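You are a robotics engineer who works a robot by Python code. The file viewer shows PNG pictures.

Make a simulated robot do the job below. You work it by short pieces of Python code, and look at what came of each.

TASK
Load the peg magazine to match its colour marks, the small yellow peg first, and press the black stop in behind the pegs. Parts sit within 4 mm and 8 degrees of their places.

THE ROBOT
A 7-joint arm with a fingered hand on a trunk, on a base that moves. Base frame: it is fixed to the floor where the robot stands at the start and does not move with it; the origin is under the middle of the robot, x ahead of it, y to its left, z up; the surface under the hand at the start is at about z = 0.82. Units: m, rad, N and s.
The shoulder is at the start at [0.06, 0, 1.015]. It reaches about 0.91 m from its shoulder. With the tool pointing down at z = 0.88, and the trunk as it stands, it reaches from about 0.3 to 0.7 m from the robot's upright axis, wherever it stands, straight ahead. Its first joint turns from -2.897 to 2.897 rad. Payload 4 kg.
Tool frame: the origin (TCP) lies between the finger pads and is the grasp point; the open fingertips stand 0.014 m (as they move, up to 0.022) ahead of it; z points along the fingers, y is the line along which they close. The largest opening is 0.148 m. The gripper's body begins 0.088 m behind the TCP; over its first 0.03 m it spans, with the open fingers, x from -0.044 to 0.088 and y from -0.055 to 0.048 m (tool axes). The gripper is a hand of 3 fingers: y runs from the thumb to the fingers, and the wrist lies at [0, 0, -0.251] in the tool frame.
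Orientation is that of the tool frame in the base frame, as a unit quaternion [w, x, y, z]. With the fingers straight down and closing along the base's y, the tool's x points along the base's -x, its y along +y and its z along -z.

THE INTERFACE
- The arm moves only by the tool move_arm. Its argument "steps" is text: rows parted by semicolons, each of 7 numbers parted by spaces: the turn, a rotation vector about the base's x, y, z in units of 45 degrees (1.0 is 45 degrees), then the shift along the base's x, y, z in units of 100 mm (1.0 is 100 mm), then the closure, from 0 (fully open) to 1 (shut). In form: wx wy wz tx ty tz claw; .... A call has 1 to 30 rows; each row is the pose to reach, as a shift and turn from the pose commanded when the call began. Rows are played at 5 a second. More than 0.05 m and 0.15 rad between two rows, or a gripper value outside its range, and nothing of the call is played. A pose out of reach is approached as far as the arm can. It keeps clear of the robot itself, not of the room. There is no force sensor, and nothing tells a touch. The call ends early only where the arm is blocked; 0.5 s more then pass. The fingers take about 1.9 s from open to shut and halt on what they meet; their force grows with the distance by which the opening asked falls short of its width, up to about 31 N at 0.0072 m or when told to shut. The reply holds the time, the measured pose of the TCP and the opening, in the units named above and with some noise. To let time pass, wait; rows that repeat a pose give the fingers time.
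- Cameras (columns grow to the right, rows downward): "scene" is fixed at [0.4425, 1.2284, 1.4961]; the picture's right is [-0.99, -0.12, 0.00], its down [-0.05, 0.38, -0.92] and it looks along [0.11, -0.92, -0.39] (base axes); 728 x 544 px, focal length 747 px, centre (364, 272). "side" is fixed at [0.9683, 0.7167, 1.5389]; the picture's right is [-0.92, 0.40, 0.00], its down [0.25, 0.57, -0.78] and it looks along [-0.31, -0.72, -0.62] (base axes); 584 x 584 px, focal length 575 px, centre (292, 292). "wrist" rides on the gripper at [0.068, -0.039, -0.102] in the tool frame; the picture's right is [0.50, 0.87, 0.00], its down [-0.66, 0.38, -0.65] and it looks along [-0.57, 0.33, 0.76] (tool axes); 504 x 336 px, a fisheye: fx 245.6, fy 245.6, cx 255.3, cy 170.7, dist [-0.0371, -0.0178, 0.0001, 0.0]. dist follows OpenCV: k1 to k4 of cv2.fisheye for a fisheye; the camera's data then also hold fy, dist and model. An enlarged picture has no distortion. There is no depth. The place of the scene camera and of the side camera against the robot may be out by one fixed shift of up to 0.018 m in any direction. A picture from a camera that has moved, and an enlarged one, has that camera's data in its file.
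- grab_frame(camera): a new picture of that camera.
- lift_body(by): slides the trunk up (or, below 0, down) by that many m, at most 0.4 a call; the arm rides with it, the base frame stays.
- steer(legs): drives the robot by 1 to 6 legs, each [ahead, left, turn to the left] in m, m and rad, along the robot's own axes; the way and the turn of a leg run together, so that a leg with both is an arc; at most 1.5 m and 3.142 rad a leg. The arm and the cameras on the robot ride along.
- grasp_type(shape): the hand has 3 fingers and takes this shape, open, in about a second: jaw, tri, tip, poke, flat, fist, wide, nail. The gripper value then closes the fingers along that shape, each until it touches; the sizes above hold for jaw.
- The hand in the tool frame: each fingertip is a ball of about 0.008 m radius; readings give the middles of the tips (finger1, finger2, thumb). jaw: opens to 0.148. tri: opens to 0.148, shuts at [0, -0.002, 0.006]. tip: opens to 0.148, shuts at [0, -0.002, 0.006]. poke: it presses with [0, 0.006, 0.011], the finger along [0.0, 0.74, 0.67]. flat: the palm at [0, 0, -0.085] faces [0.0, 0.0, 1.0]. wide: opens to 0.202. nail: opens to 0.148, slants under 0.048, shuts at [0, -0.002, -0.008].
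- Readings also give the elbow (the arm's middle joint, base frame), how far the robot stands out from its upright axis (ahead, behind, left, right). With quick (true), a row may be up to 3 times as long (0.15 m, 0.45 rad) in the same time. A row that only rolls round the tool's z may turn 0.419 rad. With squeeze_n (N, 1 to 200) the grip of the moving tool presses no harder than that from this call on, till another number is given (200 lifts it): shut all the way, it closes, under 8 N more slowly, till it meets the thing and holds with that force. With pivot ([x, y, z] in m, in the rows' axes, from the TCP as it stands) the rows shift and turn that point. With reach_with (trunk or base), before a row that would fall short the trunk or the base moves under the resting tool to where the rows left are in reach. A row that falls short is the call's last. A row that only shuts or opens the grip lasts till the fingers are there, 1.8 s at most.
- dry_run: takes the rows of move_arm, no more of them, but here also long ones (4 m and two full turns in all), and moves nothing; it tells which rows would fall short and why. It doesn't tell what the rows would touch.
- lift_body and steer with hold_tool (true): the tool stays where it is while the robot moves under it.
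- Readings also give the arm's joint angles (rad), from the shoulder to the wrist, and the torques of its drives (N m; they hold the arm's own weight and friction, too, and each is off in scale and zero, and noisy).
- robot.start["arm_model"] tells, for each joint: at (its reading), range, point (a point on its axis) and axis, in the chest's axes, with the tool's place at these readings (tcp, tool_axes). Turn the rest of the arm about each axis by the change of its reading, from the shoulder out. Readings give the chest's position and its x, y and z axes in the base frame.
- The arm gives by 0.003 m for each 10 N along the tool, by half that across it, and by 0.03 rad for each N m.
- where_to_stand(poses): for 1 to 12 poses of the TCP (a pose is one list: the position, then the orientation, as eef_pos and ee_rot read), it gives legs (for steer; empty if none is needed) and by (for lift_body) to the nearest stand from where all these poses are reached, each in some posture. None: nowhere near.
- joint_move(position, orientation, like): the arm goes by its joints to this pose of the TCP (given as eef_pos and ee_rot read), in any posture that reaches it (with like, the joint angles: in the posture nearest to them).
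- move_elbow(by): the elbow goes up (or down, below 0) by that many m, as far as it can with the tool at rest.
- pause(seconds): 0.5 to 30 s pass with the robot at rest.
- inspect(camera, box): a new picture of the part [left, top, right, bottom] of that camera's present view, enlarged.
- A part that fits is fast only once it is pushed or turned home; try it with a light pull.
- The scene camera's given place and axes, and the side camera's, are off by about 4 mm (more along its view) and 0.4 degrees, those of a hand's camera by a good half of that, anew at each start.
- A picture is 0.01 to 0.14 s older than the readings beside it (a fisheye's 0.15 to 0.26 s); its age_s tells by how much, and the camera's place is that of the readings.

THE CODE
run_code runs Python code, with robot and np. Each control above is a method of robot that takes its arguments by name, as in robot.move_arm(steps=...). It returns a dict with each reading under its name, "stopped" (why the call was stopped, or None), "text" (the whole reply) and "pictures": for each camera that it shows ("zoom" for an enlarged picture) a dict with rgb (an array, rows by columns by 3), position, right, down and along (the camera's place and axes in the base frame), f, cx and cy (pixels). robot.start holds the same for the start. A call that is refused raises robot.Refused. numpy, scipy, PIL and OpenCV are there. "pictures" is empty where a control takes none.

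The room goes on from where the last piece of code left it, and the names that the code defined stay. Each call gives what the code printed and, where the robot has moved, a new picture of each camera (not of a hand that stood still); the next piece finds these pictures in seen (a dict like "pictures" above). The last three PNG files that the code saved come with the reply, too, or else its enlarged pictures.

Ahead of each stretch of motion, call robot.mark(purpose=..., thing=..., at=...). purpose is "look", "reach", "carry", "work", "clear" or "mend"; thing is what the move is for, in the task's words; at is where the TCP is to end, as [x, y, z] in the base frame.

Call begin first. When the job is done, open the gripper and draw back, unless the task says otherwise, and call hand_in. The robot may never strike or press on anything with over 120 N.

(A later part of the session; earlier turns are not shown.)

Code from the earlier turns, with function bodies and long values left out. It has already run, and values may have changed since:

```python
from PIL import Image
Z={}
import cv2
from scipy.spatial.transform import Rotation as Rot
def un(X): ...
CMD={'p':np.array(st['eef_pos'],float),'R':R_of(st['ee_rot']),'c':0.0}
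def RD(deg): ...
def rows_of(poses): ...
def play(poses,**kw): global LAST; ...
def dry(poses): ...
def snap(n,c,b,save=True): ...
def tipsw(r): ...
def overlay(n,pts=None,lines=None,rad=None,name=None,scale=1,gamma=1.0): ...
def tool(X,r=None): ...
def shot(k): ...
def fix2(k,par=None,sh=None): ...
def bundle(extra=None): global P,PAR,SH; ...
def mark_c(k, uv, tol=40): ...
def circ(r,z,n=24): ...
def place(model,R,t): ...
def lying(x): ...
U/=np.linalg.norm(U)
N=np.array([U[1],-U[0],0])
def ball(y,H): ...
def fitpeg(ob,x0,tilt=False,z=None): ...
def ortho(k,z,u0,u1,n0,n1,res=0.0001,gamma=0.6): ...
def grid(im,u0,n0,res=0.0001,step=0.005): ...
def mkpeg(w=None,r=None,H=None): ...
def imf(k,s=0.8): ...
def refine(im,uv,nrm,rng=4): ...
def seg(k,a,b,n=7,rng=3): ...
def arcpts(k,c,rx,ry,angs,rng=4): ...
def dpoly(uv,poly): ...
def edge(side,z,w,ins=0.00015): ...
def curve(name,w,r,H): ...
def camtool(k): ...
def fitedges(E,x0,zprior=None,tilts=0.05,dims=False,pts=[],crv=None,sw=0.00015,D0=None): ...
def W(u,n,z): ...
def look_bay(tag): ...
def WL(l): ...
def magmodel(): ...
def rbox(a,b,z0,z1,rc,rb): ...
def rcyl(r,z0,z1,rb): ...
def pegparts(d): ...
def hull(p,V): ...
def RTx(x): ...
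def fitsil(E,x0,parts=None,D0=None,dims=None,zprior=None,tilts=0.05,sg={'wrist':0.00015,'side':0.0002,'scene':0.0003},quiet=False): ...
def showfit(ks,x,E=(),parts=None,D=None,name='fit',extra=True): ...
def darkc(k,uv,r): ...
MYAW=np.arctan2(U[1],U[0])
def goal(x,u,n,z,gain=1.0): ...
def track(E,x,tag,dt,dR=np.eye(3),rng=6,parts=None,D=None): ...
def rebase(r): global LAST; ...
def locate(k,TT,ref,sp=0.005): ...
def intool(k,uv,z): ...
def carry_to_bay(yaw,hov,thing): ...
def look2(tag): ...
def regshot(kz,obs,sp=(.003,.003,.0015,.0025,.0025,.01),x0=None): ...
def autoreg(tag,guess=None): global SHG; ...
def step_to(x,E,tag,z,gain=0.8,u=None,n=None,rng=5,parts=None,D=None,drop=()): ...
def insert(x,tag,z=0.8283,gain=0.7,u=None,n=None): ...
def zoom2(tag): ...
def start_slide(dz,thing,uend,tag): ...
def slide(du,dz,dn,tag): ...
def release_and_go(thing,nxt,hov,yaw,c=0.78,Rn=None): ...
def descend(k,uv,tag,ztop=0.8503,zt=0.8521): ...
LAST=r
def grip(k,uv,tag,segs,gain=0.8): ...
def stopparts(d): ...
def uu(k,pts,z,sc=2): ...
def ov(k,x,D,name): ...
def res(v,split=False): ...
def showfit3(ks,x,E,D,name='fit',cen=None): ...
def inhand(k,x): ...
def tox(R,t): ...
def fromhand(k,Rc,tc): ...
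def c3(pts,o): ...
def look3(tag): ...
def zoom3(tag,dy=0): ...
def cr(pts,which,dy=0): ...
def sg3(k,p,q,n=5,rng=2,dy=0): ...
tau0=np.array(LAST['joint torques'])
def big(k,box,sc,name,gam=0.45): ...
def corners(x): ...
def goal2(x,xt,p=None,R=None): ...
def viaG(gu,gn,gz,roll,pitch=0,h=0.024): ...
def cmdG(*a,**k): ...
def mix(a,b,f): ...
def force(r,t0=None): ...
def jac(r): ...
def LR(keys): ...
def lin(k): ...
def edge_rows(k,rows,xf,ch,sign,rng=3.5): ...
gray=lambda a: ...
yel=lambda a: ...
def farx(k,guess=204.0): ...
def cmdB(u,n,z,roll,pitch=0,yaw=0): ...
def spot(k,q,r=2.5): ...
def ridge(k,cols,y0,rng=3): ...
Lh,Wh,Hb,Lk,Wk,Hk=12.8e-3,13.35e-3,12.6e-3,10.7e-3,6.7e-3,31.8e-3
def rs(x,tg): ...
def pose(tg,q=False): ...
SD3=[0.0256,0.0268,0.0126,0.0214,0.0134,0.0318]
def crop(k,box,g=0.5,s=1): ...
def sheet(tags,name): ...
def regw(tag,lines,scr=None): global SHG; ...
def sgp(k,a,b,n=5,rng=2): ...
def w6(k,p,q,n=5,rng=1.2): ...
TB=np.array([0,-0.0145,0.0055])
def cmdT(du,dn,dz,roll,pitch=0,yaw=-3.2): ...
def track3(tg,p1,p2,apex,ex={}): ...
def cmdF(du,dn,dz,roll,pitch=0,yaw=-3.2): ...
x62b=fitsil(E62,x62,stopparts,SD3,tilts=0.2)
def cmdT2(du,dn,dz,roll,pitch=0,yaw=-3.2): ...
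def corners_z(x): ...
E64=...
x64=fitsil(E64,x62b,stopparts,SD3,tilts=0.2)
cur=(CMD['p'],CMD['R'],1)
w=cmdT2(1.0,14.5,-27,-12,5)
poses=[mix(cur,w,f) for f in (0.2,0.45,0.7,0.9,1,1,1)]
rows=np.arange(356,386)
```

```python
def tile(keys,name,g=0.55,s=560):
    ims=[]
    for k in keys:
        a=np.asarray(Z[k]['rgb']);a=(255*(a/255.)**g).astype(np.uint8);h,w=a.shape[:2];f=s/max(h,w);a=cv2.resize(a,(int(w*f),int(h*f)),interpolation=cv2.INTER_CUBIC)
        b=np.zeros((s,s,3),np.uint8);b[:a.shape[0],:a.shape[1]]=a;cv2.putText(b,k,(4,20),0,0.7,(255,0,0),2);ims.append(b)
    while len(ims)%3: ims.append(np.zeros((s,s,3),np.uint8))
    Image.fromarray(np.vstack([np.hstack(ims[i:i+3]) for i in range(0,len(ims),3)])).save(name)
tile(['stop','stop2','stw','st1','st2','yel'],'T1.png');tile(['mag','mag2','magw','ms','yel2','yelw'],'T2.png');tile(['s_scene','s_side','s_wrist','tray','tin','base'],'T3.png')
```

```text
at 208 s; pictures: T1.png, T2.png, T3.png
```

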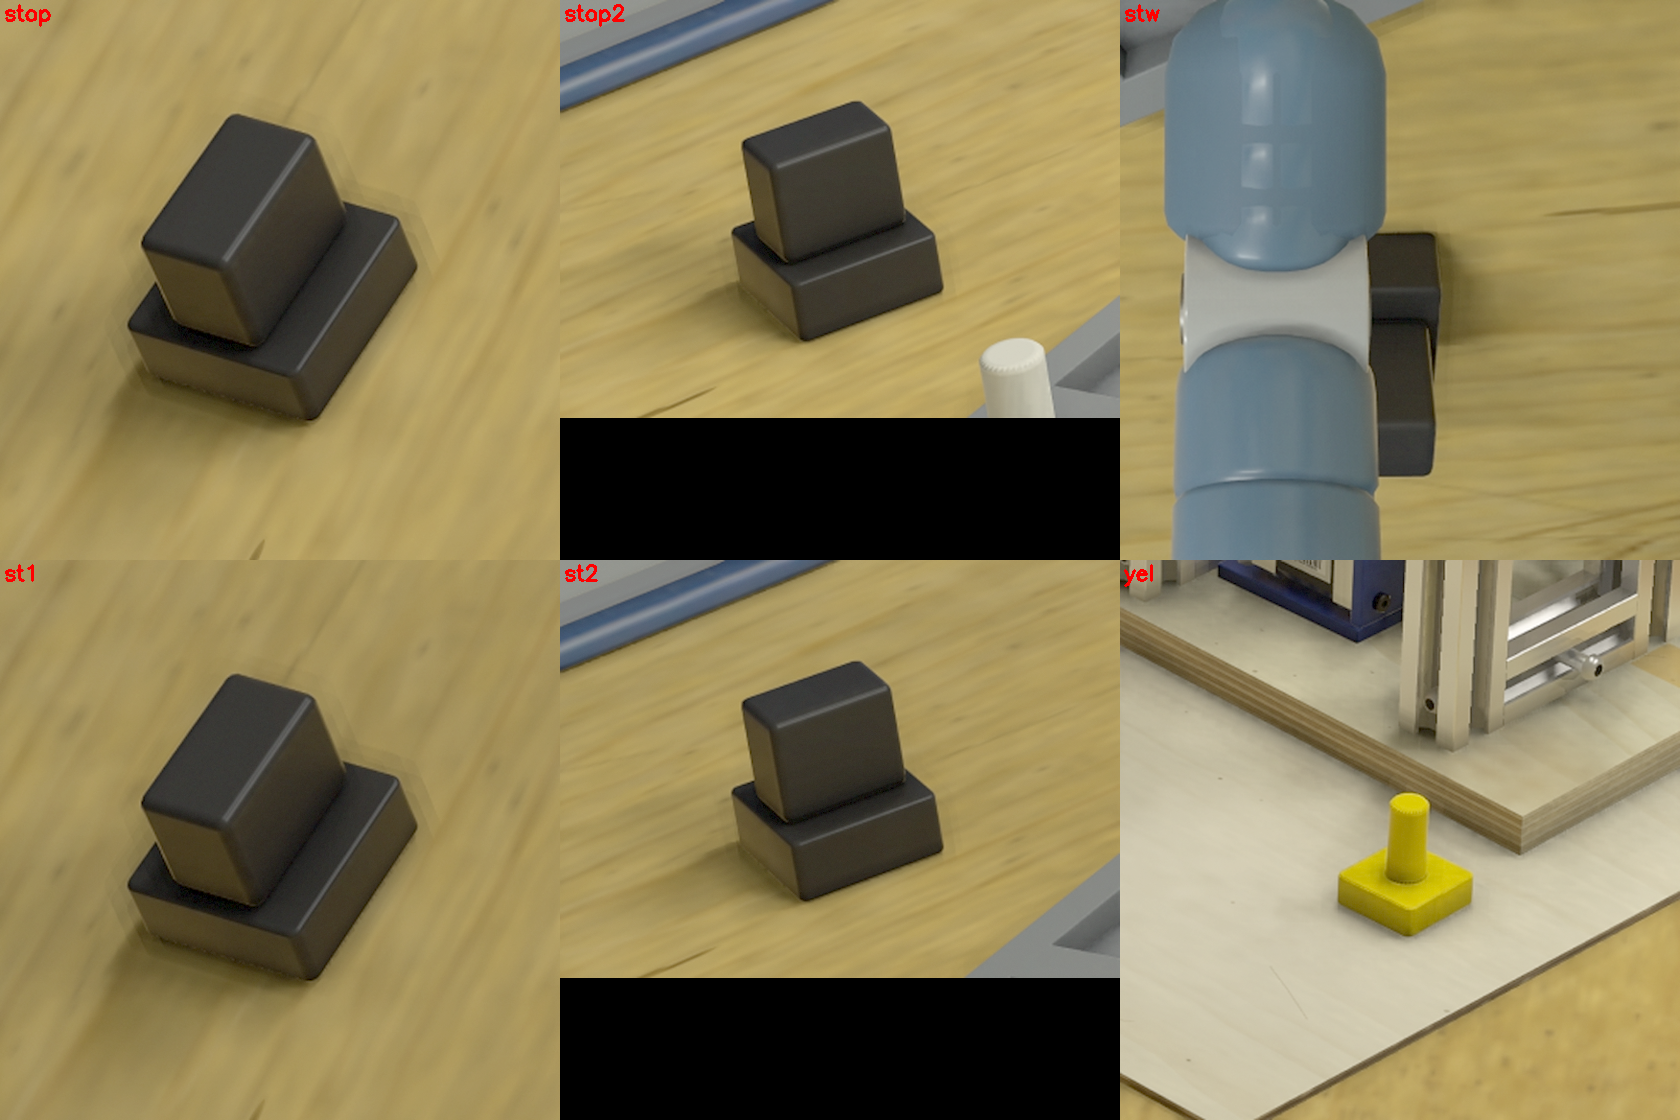

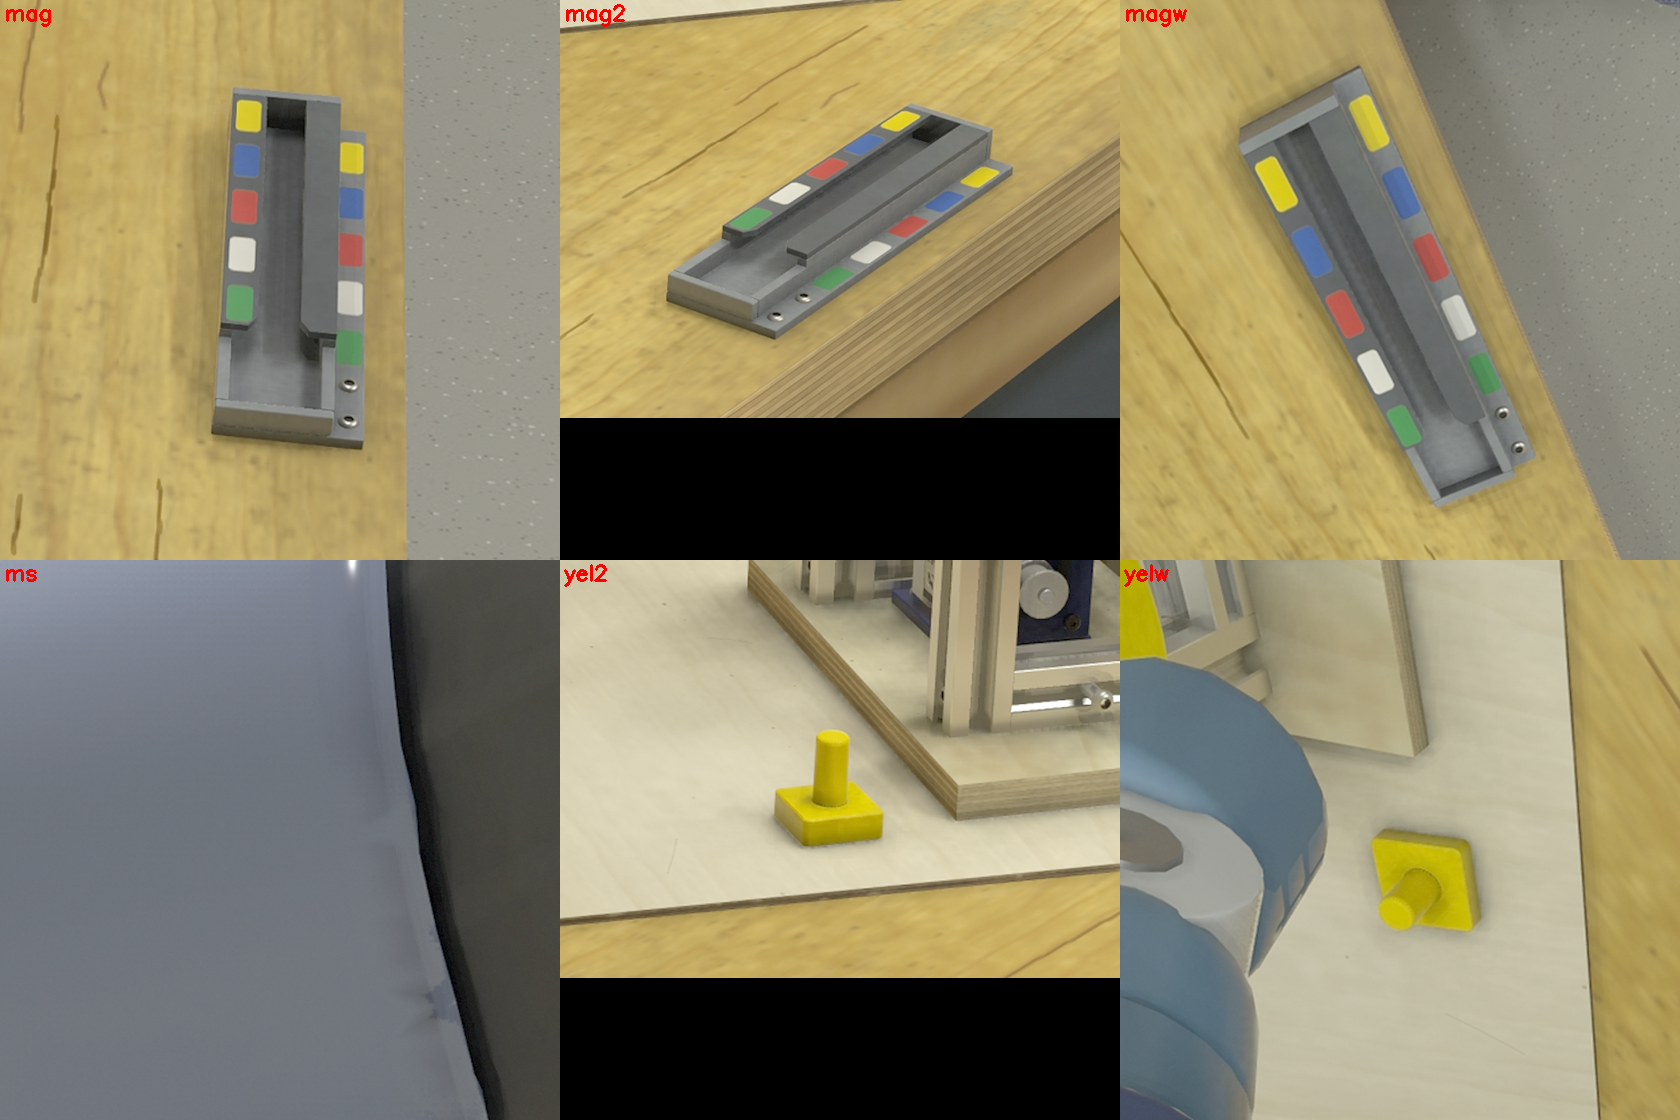

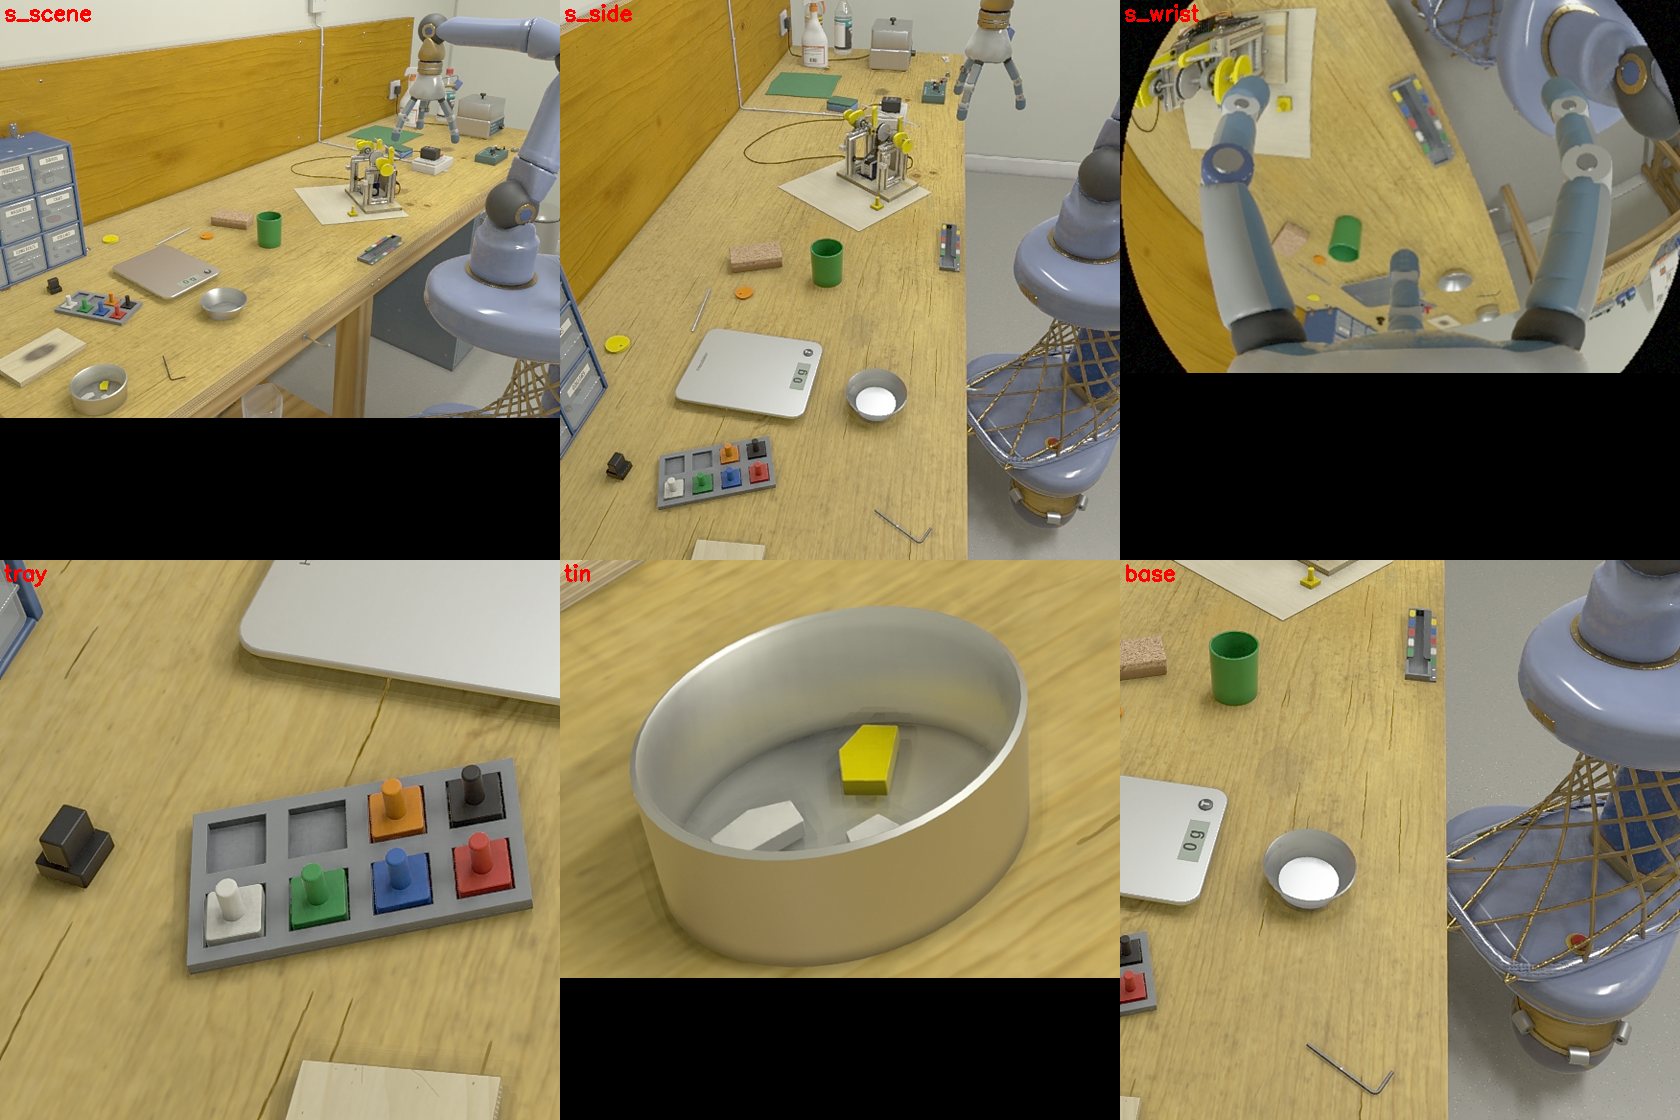

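```python
T0=CMD['p']+CMD['R']@TB
rv=Rot.from_matrix(CMD['R']@RD(-3.2).T).as_rotvec();print('hand roll,pitch',np.degrees(rv@U),np.degrees(rv@N),np.degrees(rv[2]))
cur=(CMD['p'],CMD['R'],1);w1=cmdT2(1.5,0.5,-5,-10.5,3);w=cmdT2(7.5,0.5,-5,-10.5,1)
poses=[mix(cur,w1,0.5),w1,mix(w1,w,0.35),mix(w1,w,0.7),w,w]
robot.mark(purpose='work',thing='black stop',at=[float(v) for v in W(0.1405,0.3455,0.851)])
r=play(poses)
force(LAST,tau0);print([np.round(un(t),4) for t in tipsw(LAST)])
look3('66');zoom3('66')
```

```text
hand roll,pitch -10.020203040507477 4.453233545429158 -0.21653747932348483
t 209.4 stopped None pos [ 0.3652 -0.0718  0.8514] un [0.14   0.3449 0.8514] err mm [-3.4336 -4.9158  3.7219] yaw -2.85 z [ 0.1579 -0.0946 -0.9829] w 0.0171
 tips [[0.0092, 0.0096, 0.0048], [-0.0111, 0.0101, 0.0054], [0.0005, -0.0091, 0.001]] 
 q [0.913, 0.918, -0.562, 1.712, 0.946, 0.792, -2.538] tau [-4.4, -3.99, 5.06, 3.12, -0.37, 2.63, 0.05] chest [0.4298, 0.4449, 1.1448] robot [0.4309, 0.4441, -0.576]
force on tool u,n,z [-8.5 -6.  24.7] fk [0.1397 0.3454 0.8544]
[array([0.1528, 0.3494, 0.8475]), array([0.1354, 0.3599, 0.8487]), array([0.1359, 0.3371, 0.8489])]
at 209 s; pictures: scene, wrist, side, a66.png, s66.png, z.png
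```

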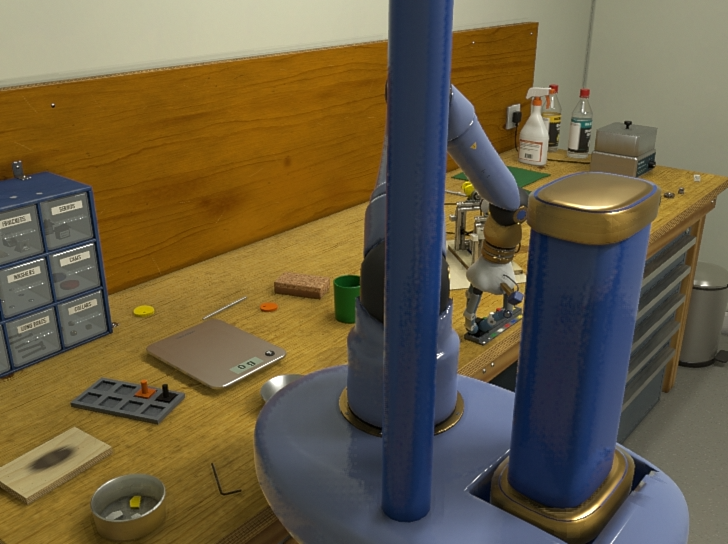

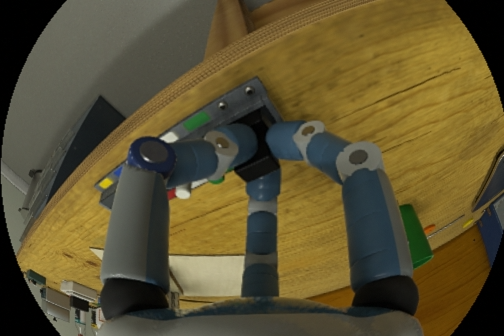

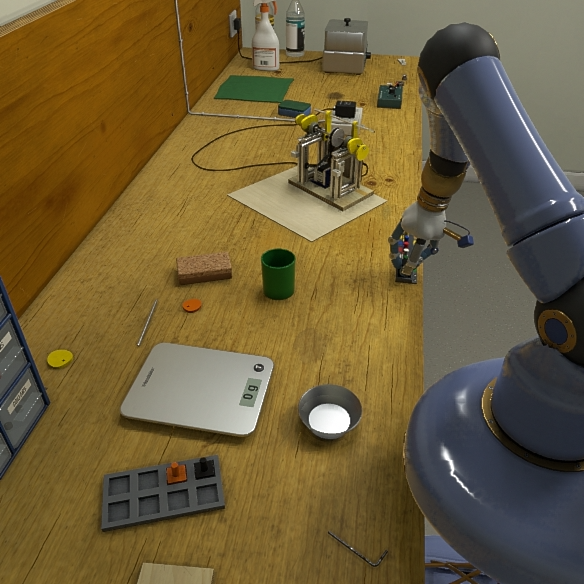

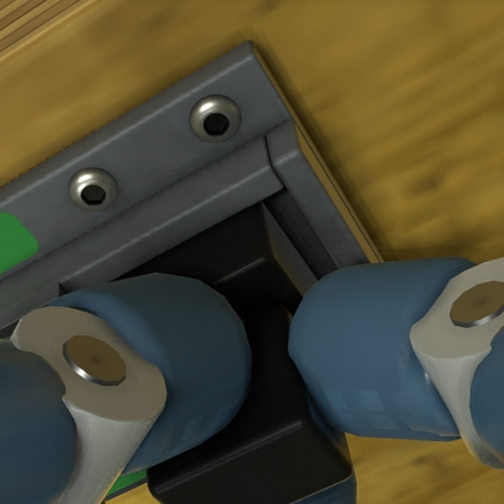

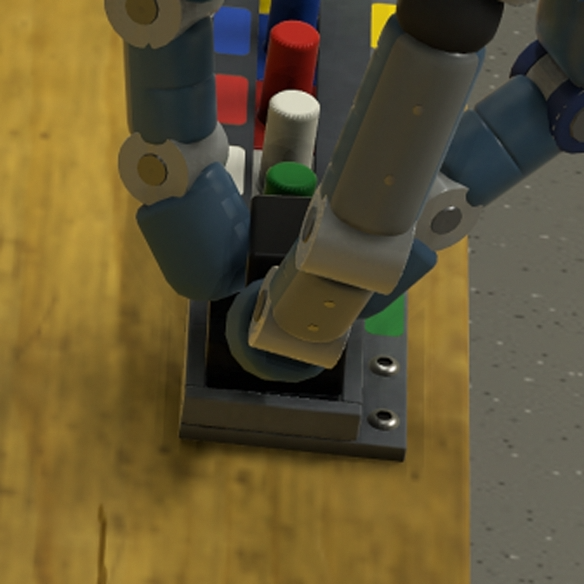

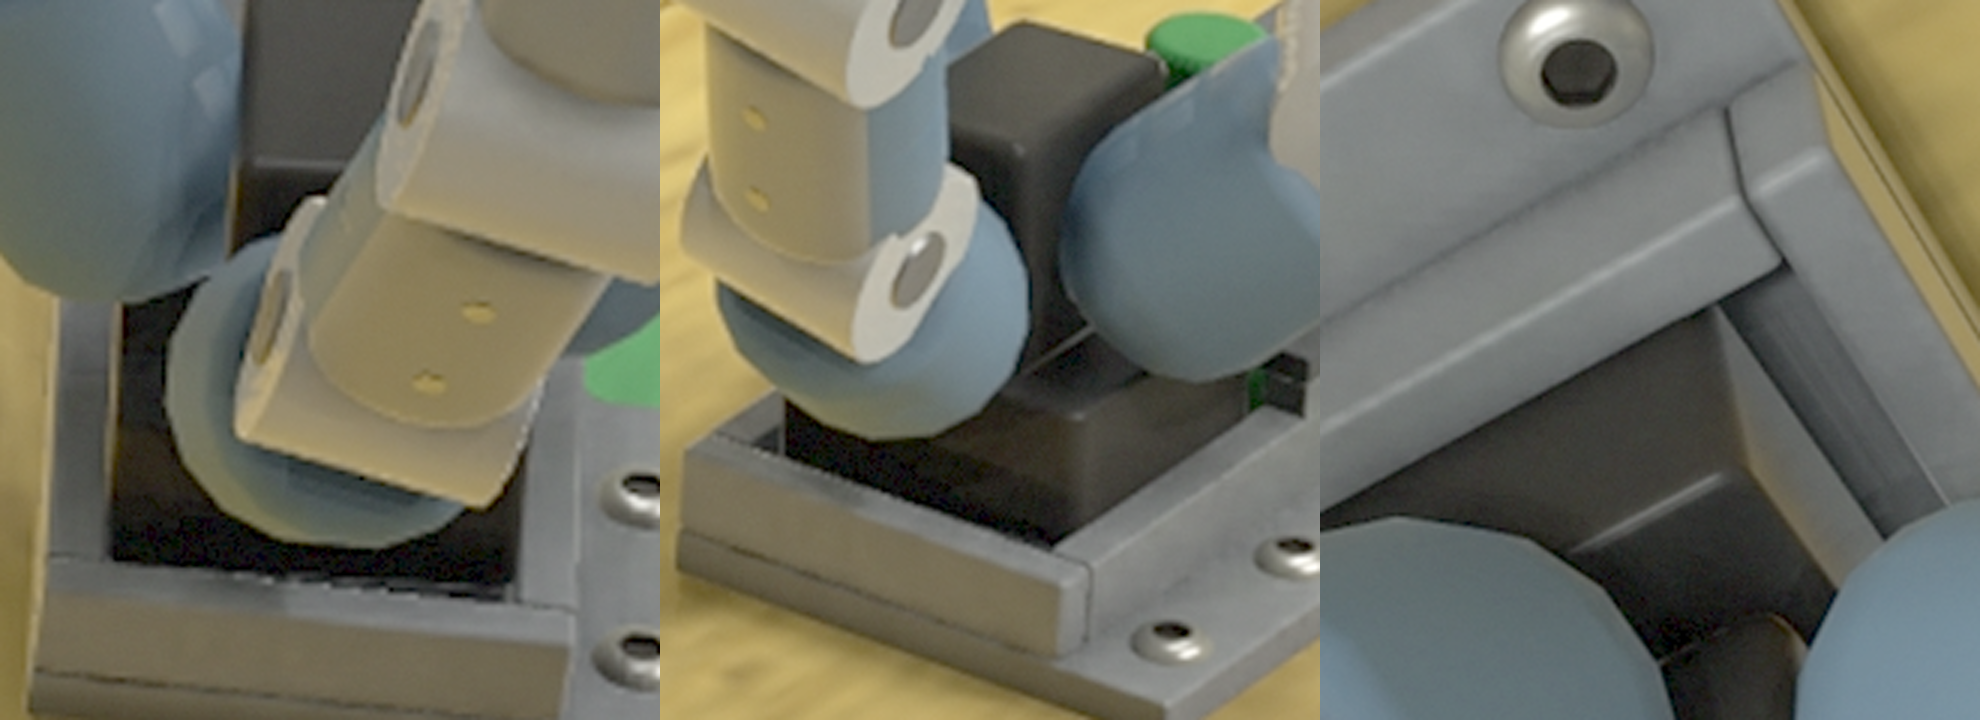

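```python
cur=(CMD['p'],CMD['R'],1);w1=cmdT2(7,-1.5,-11,-10.5,1);w=cmdT2(6.5,-5.5,-13,-10.5,0)
poses=[mix(cur,w1,0.35),mix(cur,w1,0.75),w1,mix(w1,w,0.5),w,w]
robot.mark(purpose='work',thing='black stop',at=[float(v) for v in W(0.1405,0.344,0.847)])
r=play(poses)
force(LAST,tau0);print([np.round(un(t),4) for t in tipsw(LAST)])
look3('67');zoom3('67')
```

```text
t 210.7 stopped None pos [ 0.3643 -0.0718  0.8517] un [0.1395 0.3441 0.8517] err mm [ 1.1605 -7.4569 12.1468] yaw -2.33 z [ 0.1576 -0.1165 -0.9806] w 0.0175
 tips [[0.009, 0.0105, 0.0036], [-0.0107, 0.0121, 0.005], [-0.0002, -0.0069, 0.0011]] 
 q [0.929, 0.911, -0.546, 1.73, 0.967, 0.764, -2.574] tau [0.61, 5.54, 2.92, 7.99, -2.0, 0.94, 0.08] chest [0.4309, 0.4461, 1.1437] robot [0.4311, 0.4443, -0.574]
force on tool u,n,z [-6.4  2.7 42.6] fk [0.1402 0.3434 0.8516]
[array([0.1525, 0.3493, 0.8489]), array([0.1363, 0.3606, 0.8499]), array([0.1358, 0.3386, 0.8495])]
at 211 s; pictures: scene, wrist, side, a67.png, s67.png, z.png
```

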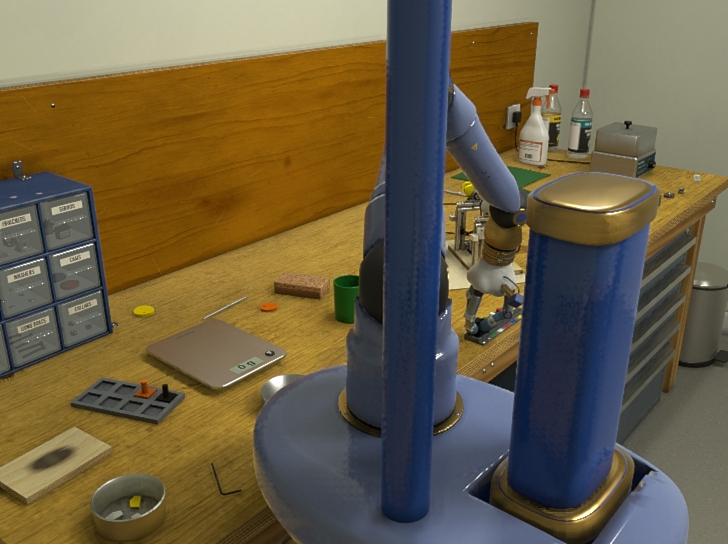

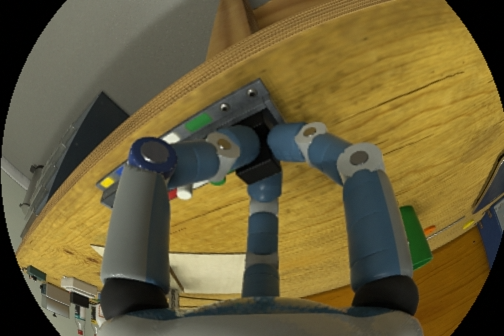

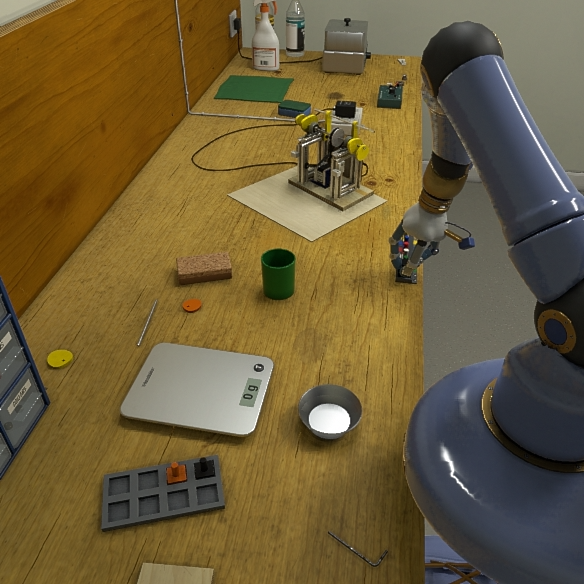

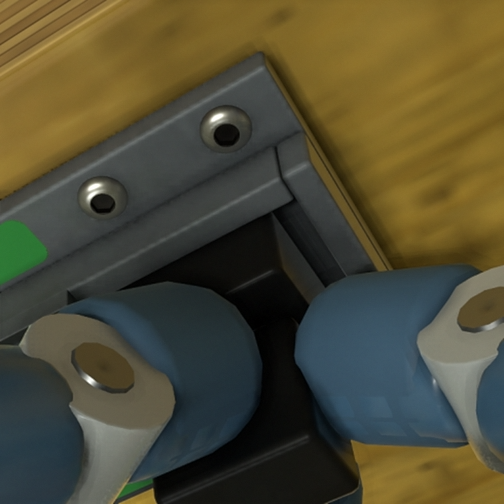

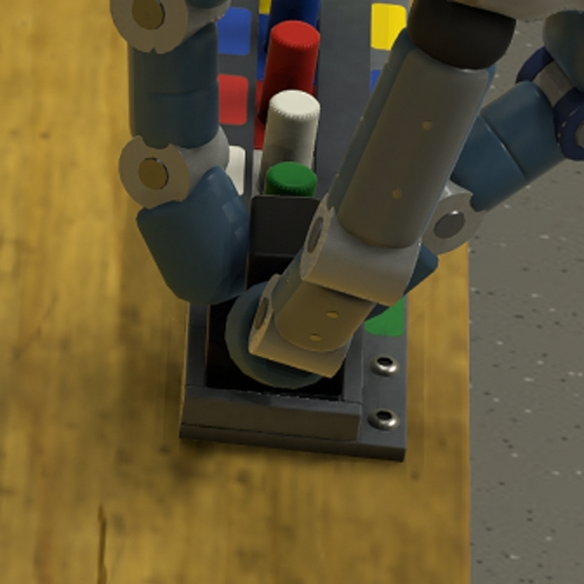

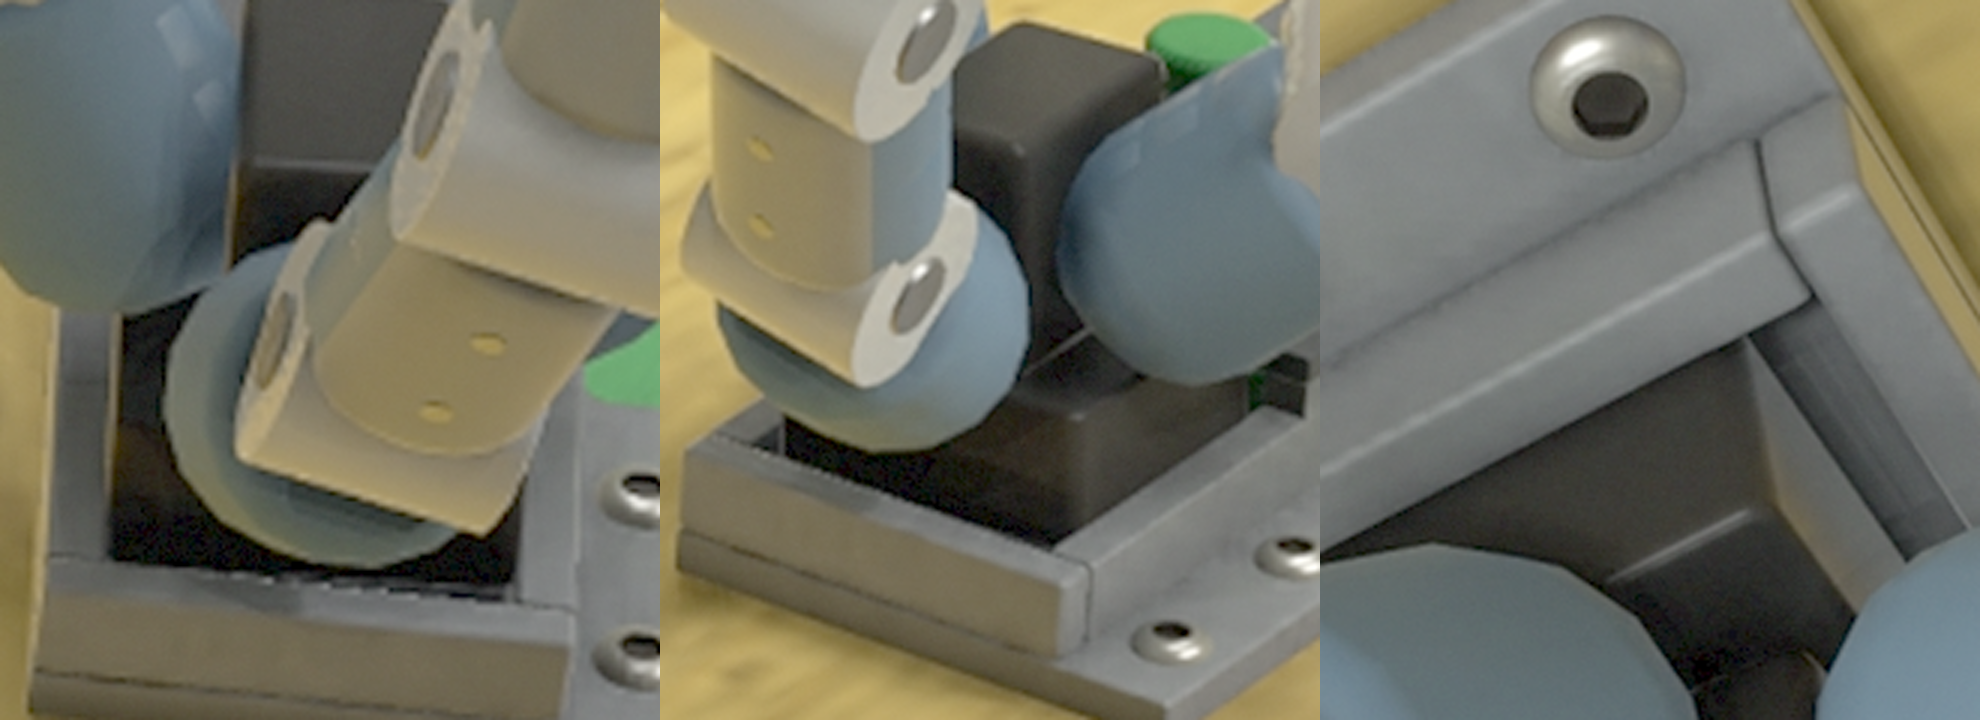

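```python
def feat(tg):
    c,s='c'+tg,'s'+tg;o={}
    o['p1']=spot(c,cr([(1018,149)],'c')[0]);o['p2']=spot(c,cr([(1078,416)],'c')[0])
    def ed(k,p,q,n=25,rng=2.0):
        A=cr([p,q],k[0]);d=A[1]-A[0];d/=np.linalg.norm(d);nr=np.array([-d[1],d[0]]);pts=seg(k,A[0],A[1],n,rng);v=(pts-A[0])@nr;return np.array([v.mean(),v.std()/np.sqrt(n/3)])
    o['e2 knob front top edge']=ed(c,(1040,24),(1135,49));o['e1']=ed(c,(992,38),(1012,26),8)
    o['base left vertical']=ed(c,(784,418),(785,445),10);o['base right vertical']=ed(c,(1248,385),(1247,408),8)
    o['wall ref']=ed(c,(700,437),(765,398));o['flange ref']=ed(c,(700,578),(1100,705))
    r_=ridge(s,np.arange(256,276),254);o['side knob ridge']=np.array([r_[:,1].mean(),r_[:,1].std()/3])
    o['side far edge']=ed(s,(121,330),(112,540));o['side near edge']=ed(s,(523,530),(520,575),12)
    return o
FT={tg:feat(tg) for tg in ('64','66','67')}
for k in FT['64']: print('%-24s'%k,*[np.round(FT[t][k],2) for t in FT])
```

```text
p1                       [259.92 269.35] [259.58 269.44] [259.4  269.47]
p2                       [279.12 358.  ] [279.14 358.21] [278.99 358.37]
e2 knob front top edge   [-0.02  0.05] [-0.2   0.04] [-0.09  0.04]
e1                       [-0.75  0.17] [-0.93  0.15] [-0.94  0.12]
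base left vertical       [0.15 0.13] [0.1  0.05] [0.23 0.17]
base right vertical      [-0.42  0.2 ] [-0.48  0.35] [-0.42  0.37]
wall ref                 [-0.22  0.15] [-0.24  0.16] [-0.23  0.15]
flange ref               [1.19 0.19] [1.18 0.19] [1.13 0.22]
side knob ridge          [253.68   0.47] [253.68   0.1 ] [253.73   0.12]
side far edge            [0.8  0.13] [0.88 0.14] [0.88 0.14]
side near edge           [0.33 0.05] [0.32 0.04] [0.47 0.07]
at 211 s; pictures: none, as the robot has not moved
```

```python
cur=(CMD['p'],CMD['R'],1);w=cmdT2(-6,1,-12.5,-13.5,11)
poses=[mix(cur,w,f) for f in (0.12,0.35,0.6,0.85,1,1)]
print(robot.dry_run(steps=rows_of(poses))['text'][:300])
robot.mark(purpose='work',thing='black stop',at=[float(v) for v in W(0.1375,0.345,0.849)])
r=play(poses)
force(LAST,tau0);print([np.round(un(t),4) for t in tipsw(LAST)])
look3('68');zoom3('68')
```

```text
every row is in reach
fingertips at the last pose, as now bent (base frame): [[0.374, -0.074, 0.838], [0.375, -0.094, 0.837], [0.356, -0.082, 0.835]]
t 212.2 stopped None pos [ 0.3609 -0.0728  0.8526] un [0.1368 0.3418 0.8526] err mm [ 0.4443  6.4648 10.7108] yaw -4.00 z [ 0.2932  0.0257 -0.9557] w 0.0173
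 tips [[0.0094, 0.0126, 0.005], [-0.0099, 0.0155, 0.0053], [-0.0009, -0.0063, -0.0002]] 
 q [1.018, 1.031, -0.545, 1.484, 0.866, 1.065, -2.443] tau [-3.1, -9.72, 2.88, -8.29, 3.4, -4.88, -0.16] chest [0.4328, 0.4488, 1.1434] robot [0.431, 0.4446, -0.574]
force on tool u,n,z [ 19.  -14.1  28.4] fk [0.1372 0.3436 0.8515]
[array([0.1517, 0.3488, 0.8519]), array([0.1364, 0.3609, 0.8516]), array([0.133 , 0.337 , 0.8509])]
at 212 s; pictures: scene, wrist, side, a68.png, s68.png, z.png
```

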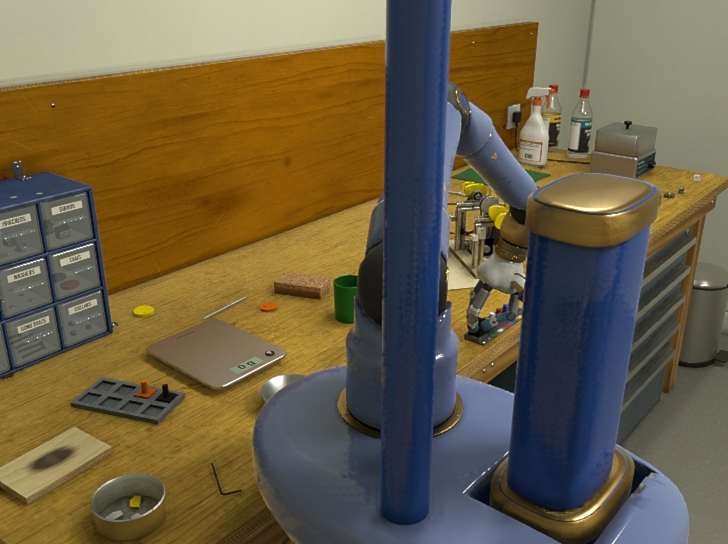

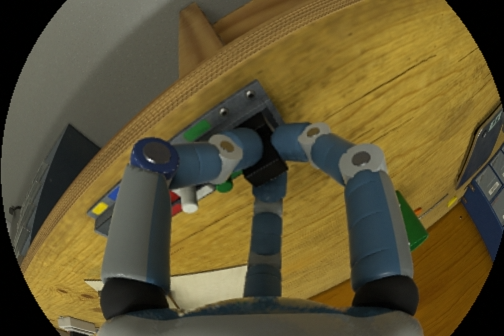

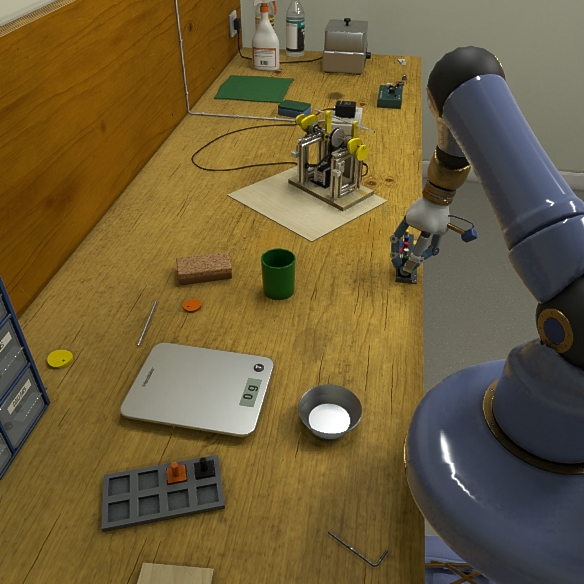

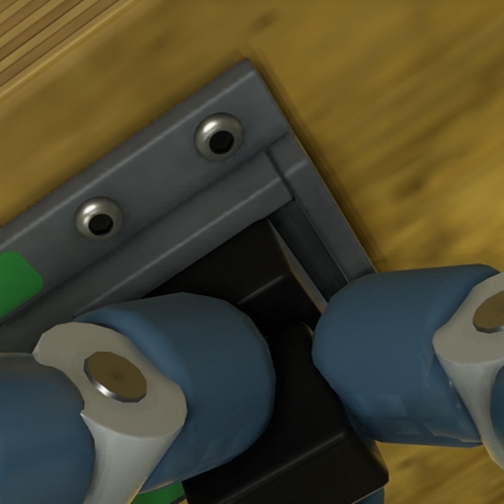

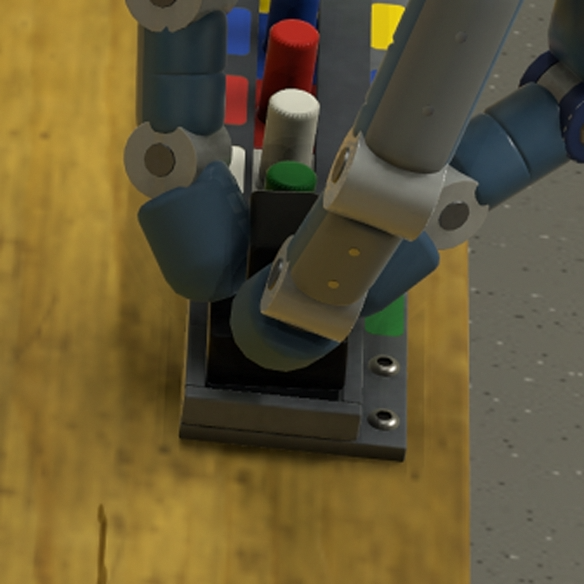

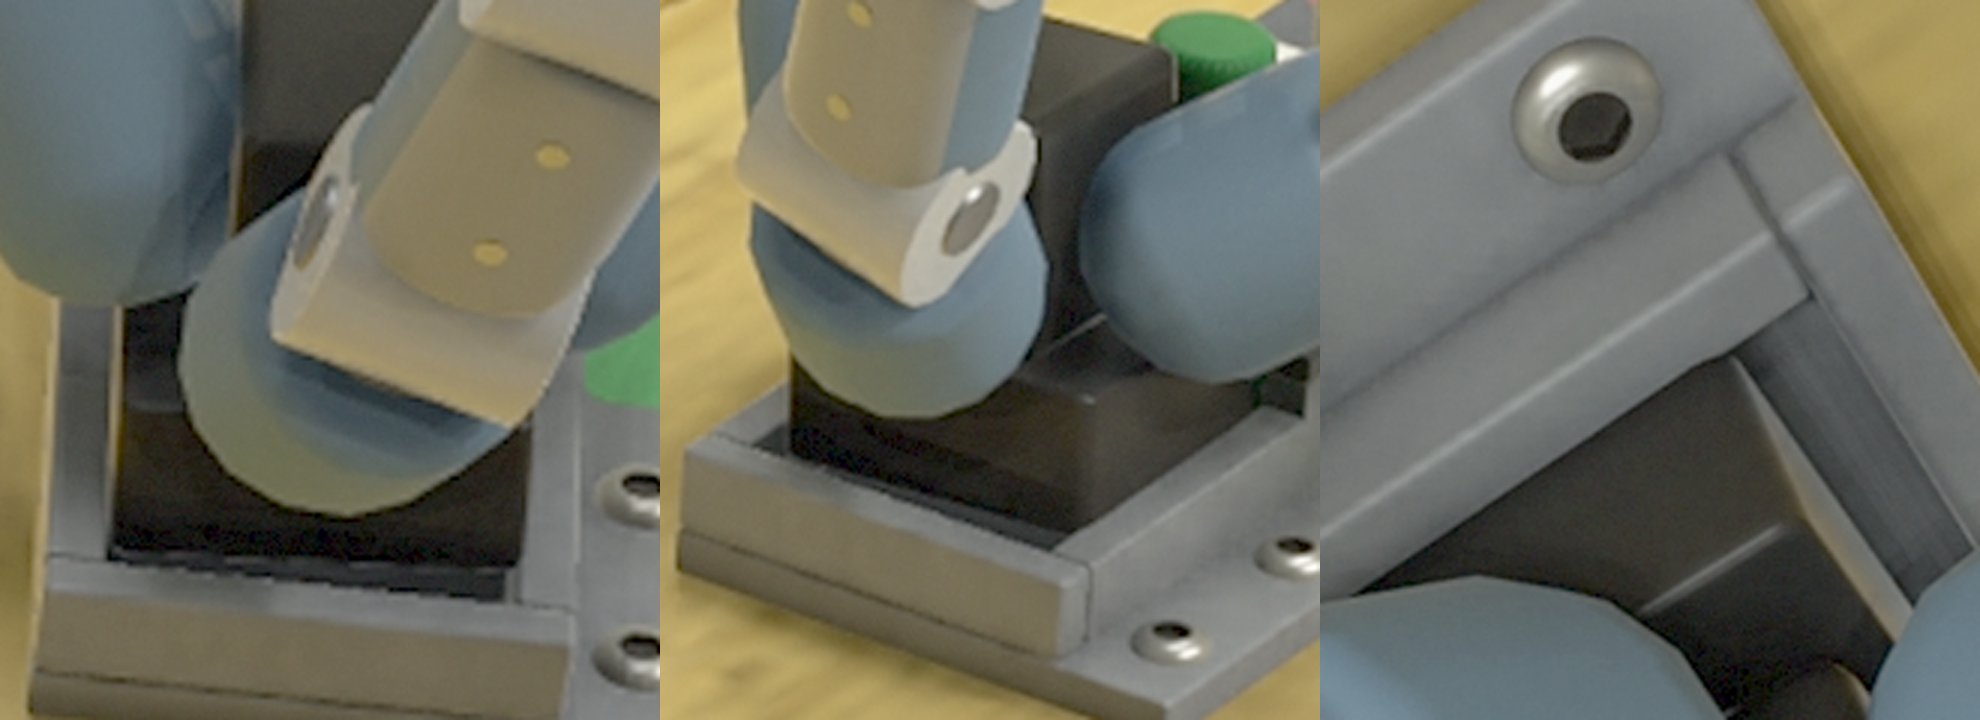

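```python
cur=(CMD['p'],CMD['R'],1);w=cmdT2(-6,1.5,-26,-13.5,11)
poses=[mix(cur,w,f) for f in (0.25,0.55,0.85,1,1)]
robot.mark(purpose='work',thing='black stop',at=[float(v) for v in W(0.1368,0.342,0.847)])
r=play(poses)
force(LAST,tau0);print([np.round(un(t),4) for t in tipsw(LAST)])
look3('69');zoom3('69')
```

```text
time_s: 213.4
eef_pos: [0.3602, -0.0741, 0.852]
ee_rot: [0.09, 0.721, 0.676, 0.119]
grip_width: 0.0168
shape: jaw
fingertips: [[0.0094, 0.0126, 0.005], [-0.0099, 0.0155, 0.0053], [-0.0009, -0.0063, -0.0002]]
joint angles: [1.025, 1.025, -0.539, 1.485, 0.855, 1.066, -2.436]
joint torques: [-0.24, -13.5, -1.19, -6.25, 1.21, -2.56, -0.07]
elbow: [0.4556, 0.1106, 1.2891]
joints allow a turn about the tool's z of: [5.585, -1.745]
trunk travel left (down, up): [-0.579, 0.011]
robot x, y, heading: [0.4311, 0.444, -0.574]
stands out: [0.271, 0.326, 0.327, 0.576]
chest position: [0.4317, 0.4471, 1.1434]
chest axes: [[0.8406, -0.5416, 0.001], [0.5416, 0.8406, -0.0021], [0.0002, 0.0023, 1.0]]
stopped in row 4: the arm was blocked; the commanded pose is now the measured one
t 213.4 stopped stopped in row 4: the arm was blocked; the commanded pose is now the measured one pos [ 0.3602 -0.0741  0.852 ] un [0.1353 0.3419 0.852 ] err mm [-0.6741  5.4387 23.6108] yaw -4.14 z [ 0.2935  0.0311 -0.9554] w 0.0168
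 tips [[0.0094, 0.0126, 0.005], [-0.0099, 0.0155, 0.0053], [-0.0009, -0.0063, -0.0002]] 
 q [1.025, 1.025, -0.539, 1.485, 0.855, 1.066, -2.436] tau [-0.24, -13.5, -1.19, -6.25, 1.21, -2.56, -0.07] chest [0.4317, 0.4471, 1.1434] robot [0.4311, 0.444, -0.574]
force on tool u,n,z [10.4 -4.7 13.2] fk [0.1359 0.3418 0.8526]
[array([0.1502, 0.3489, 0.8514]), array([0.1349, 0.3611, 0.851 ]), array([0.1316, 0.3371, 0.8503])]
at 213 s; pictures: scene, wrist, side, a69.png, s69.png, z.png
```

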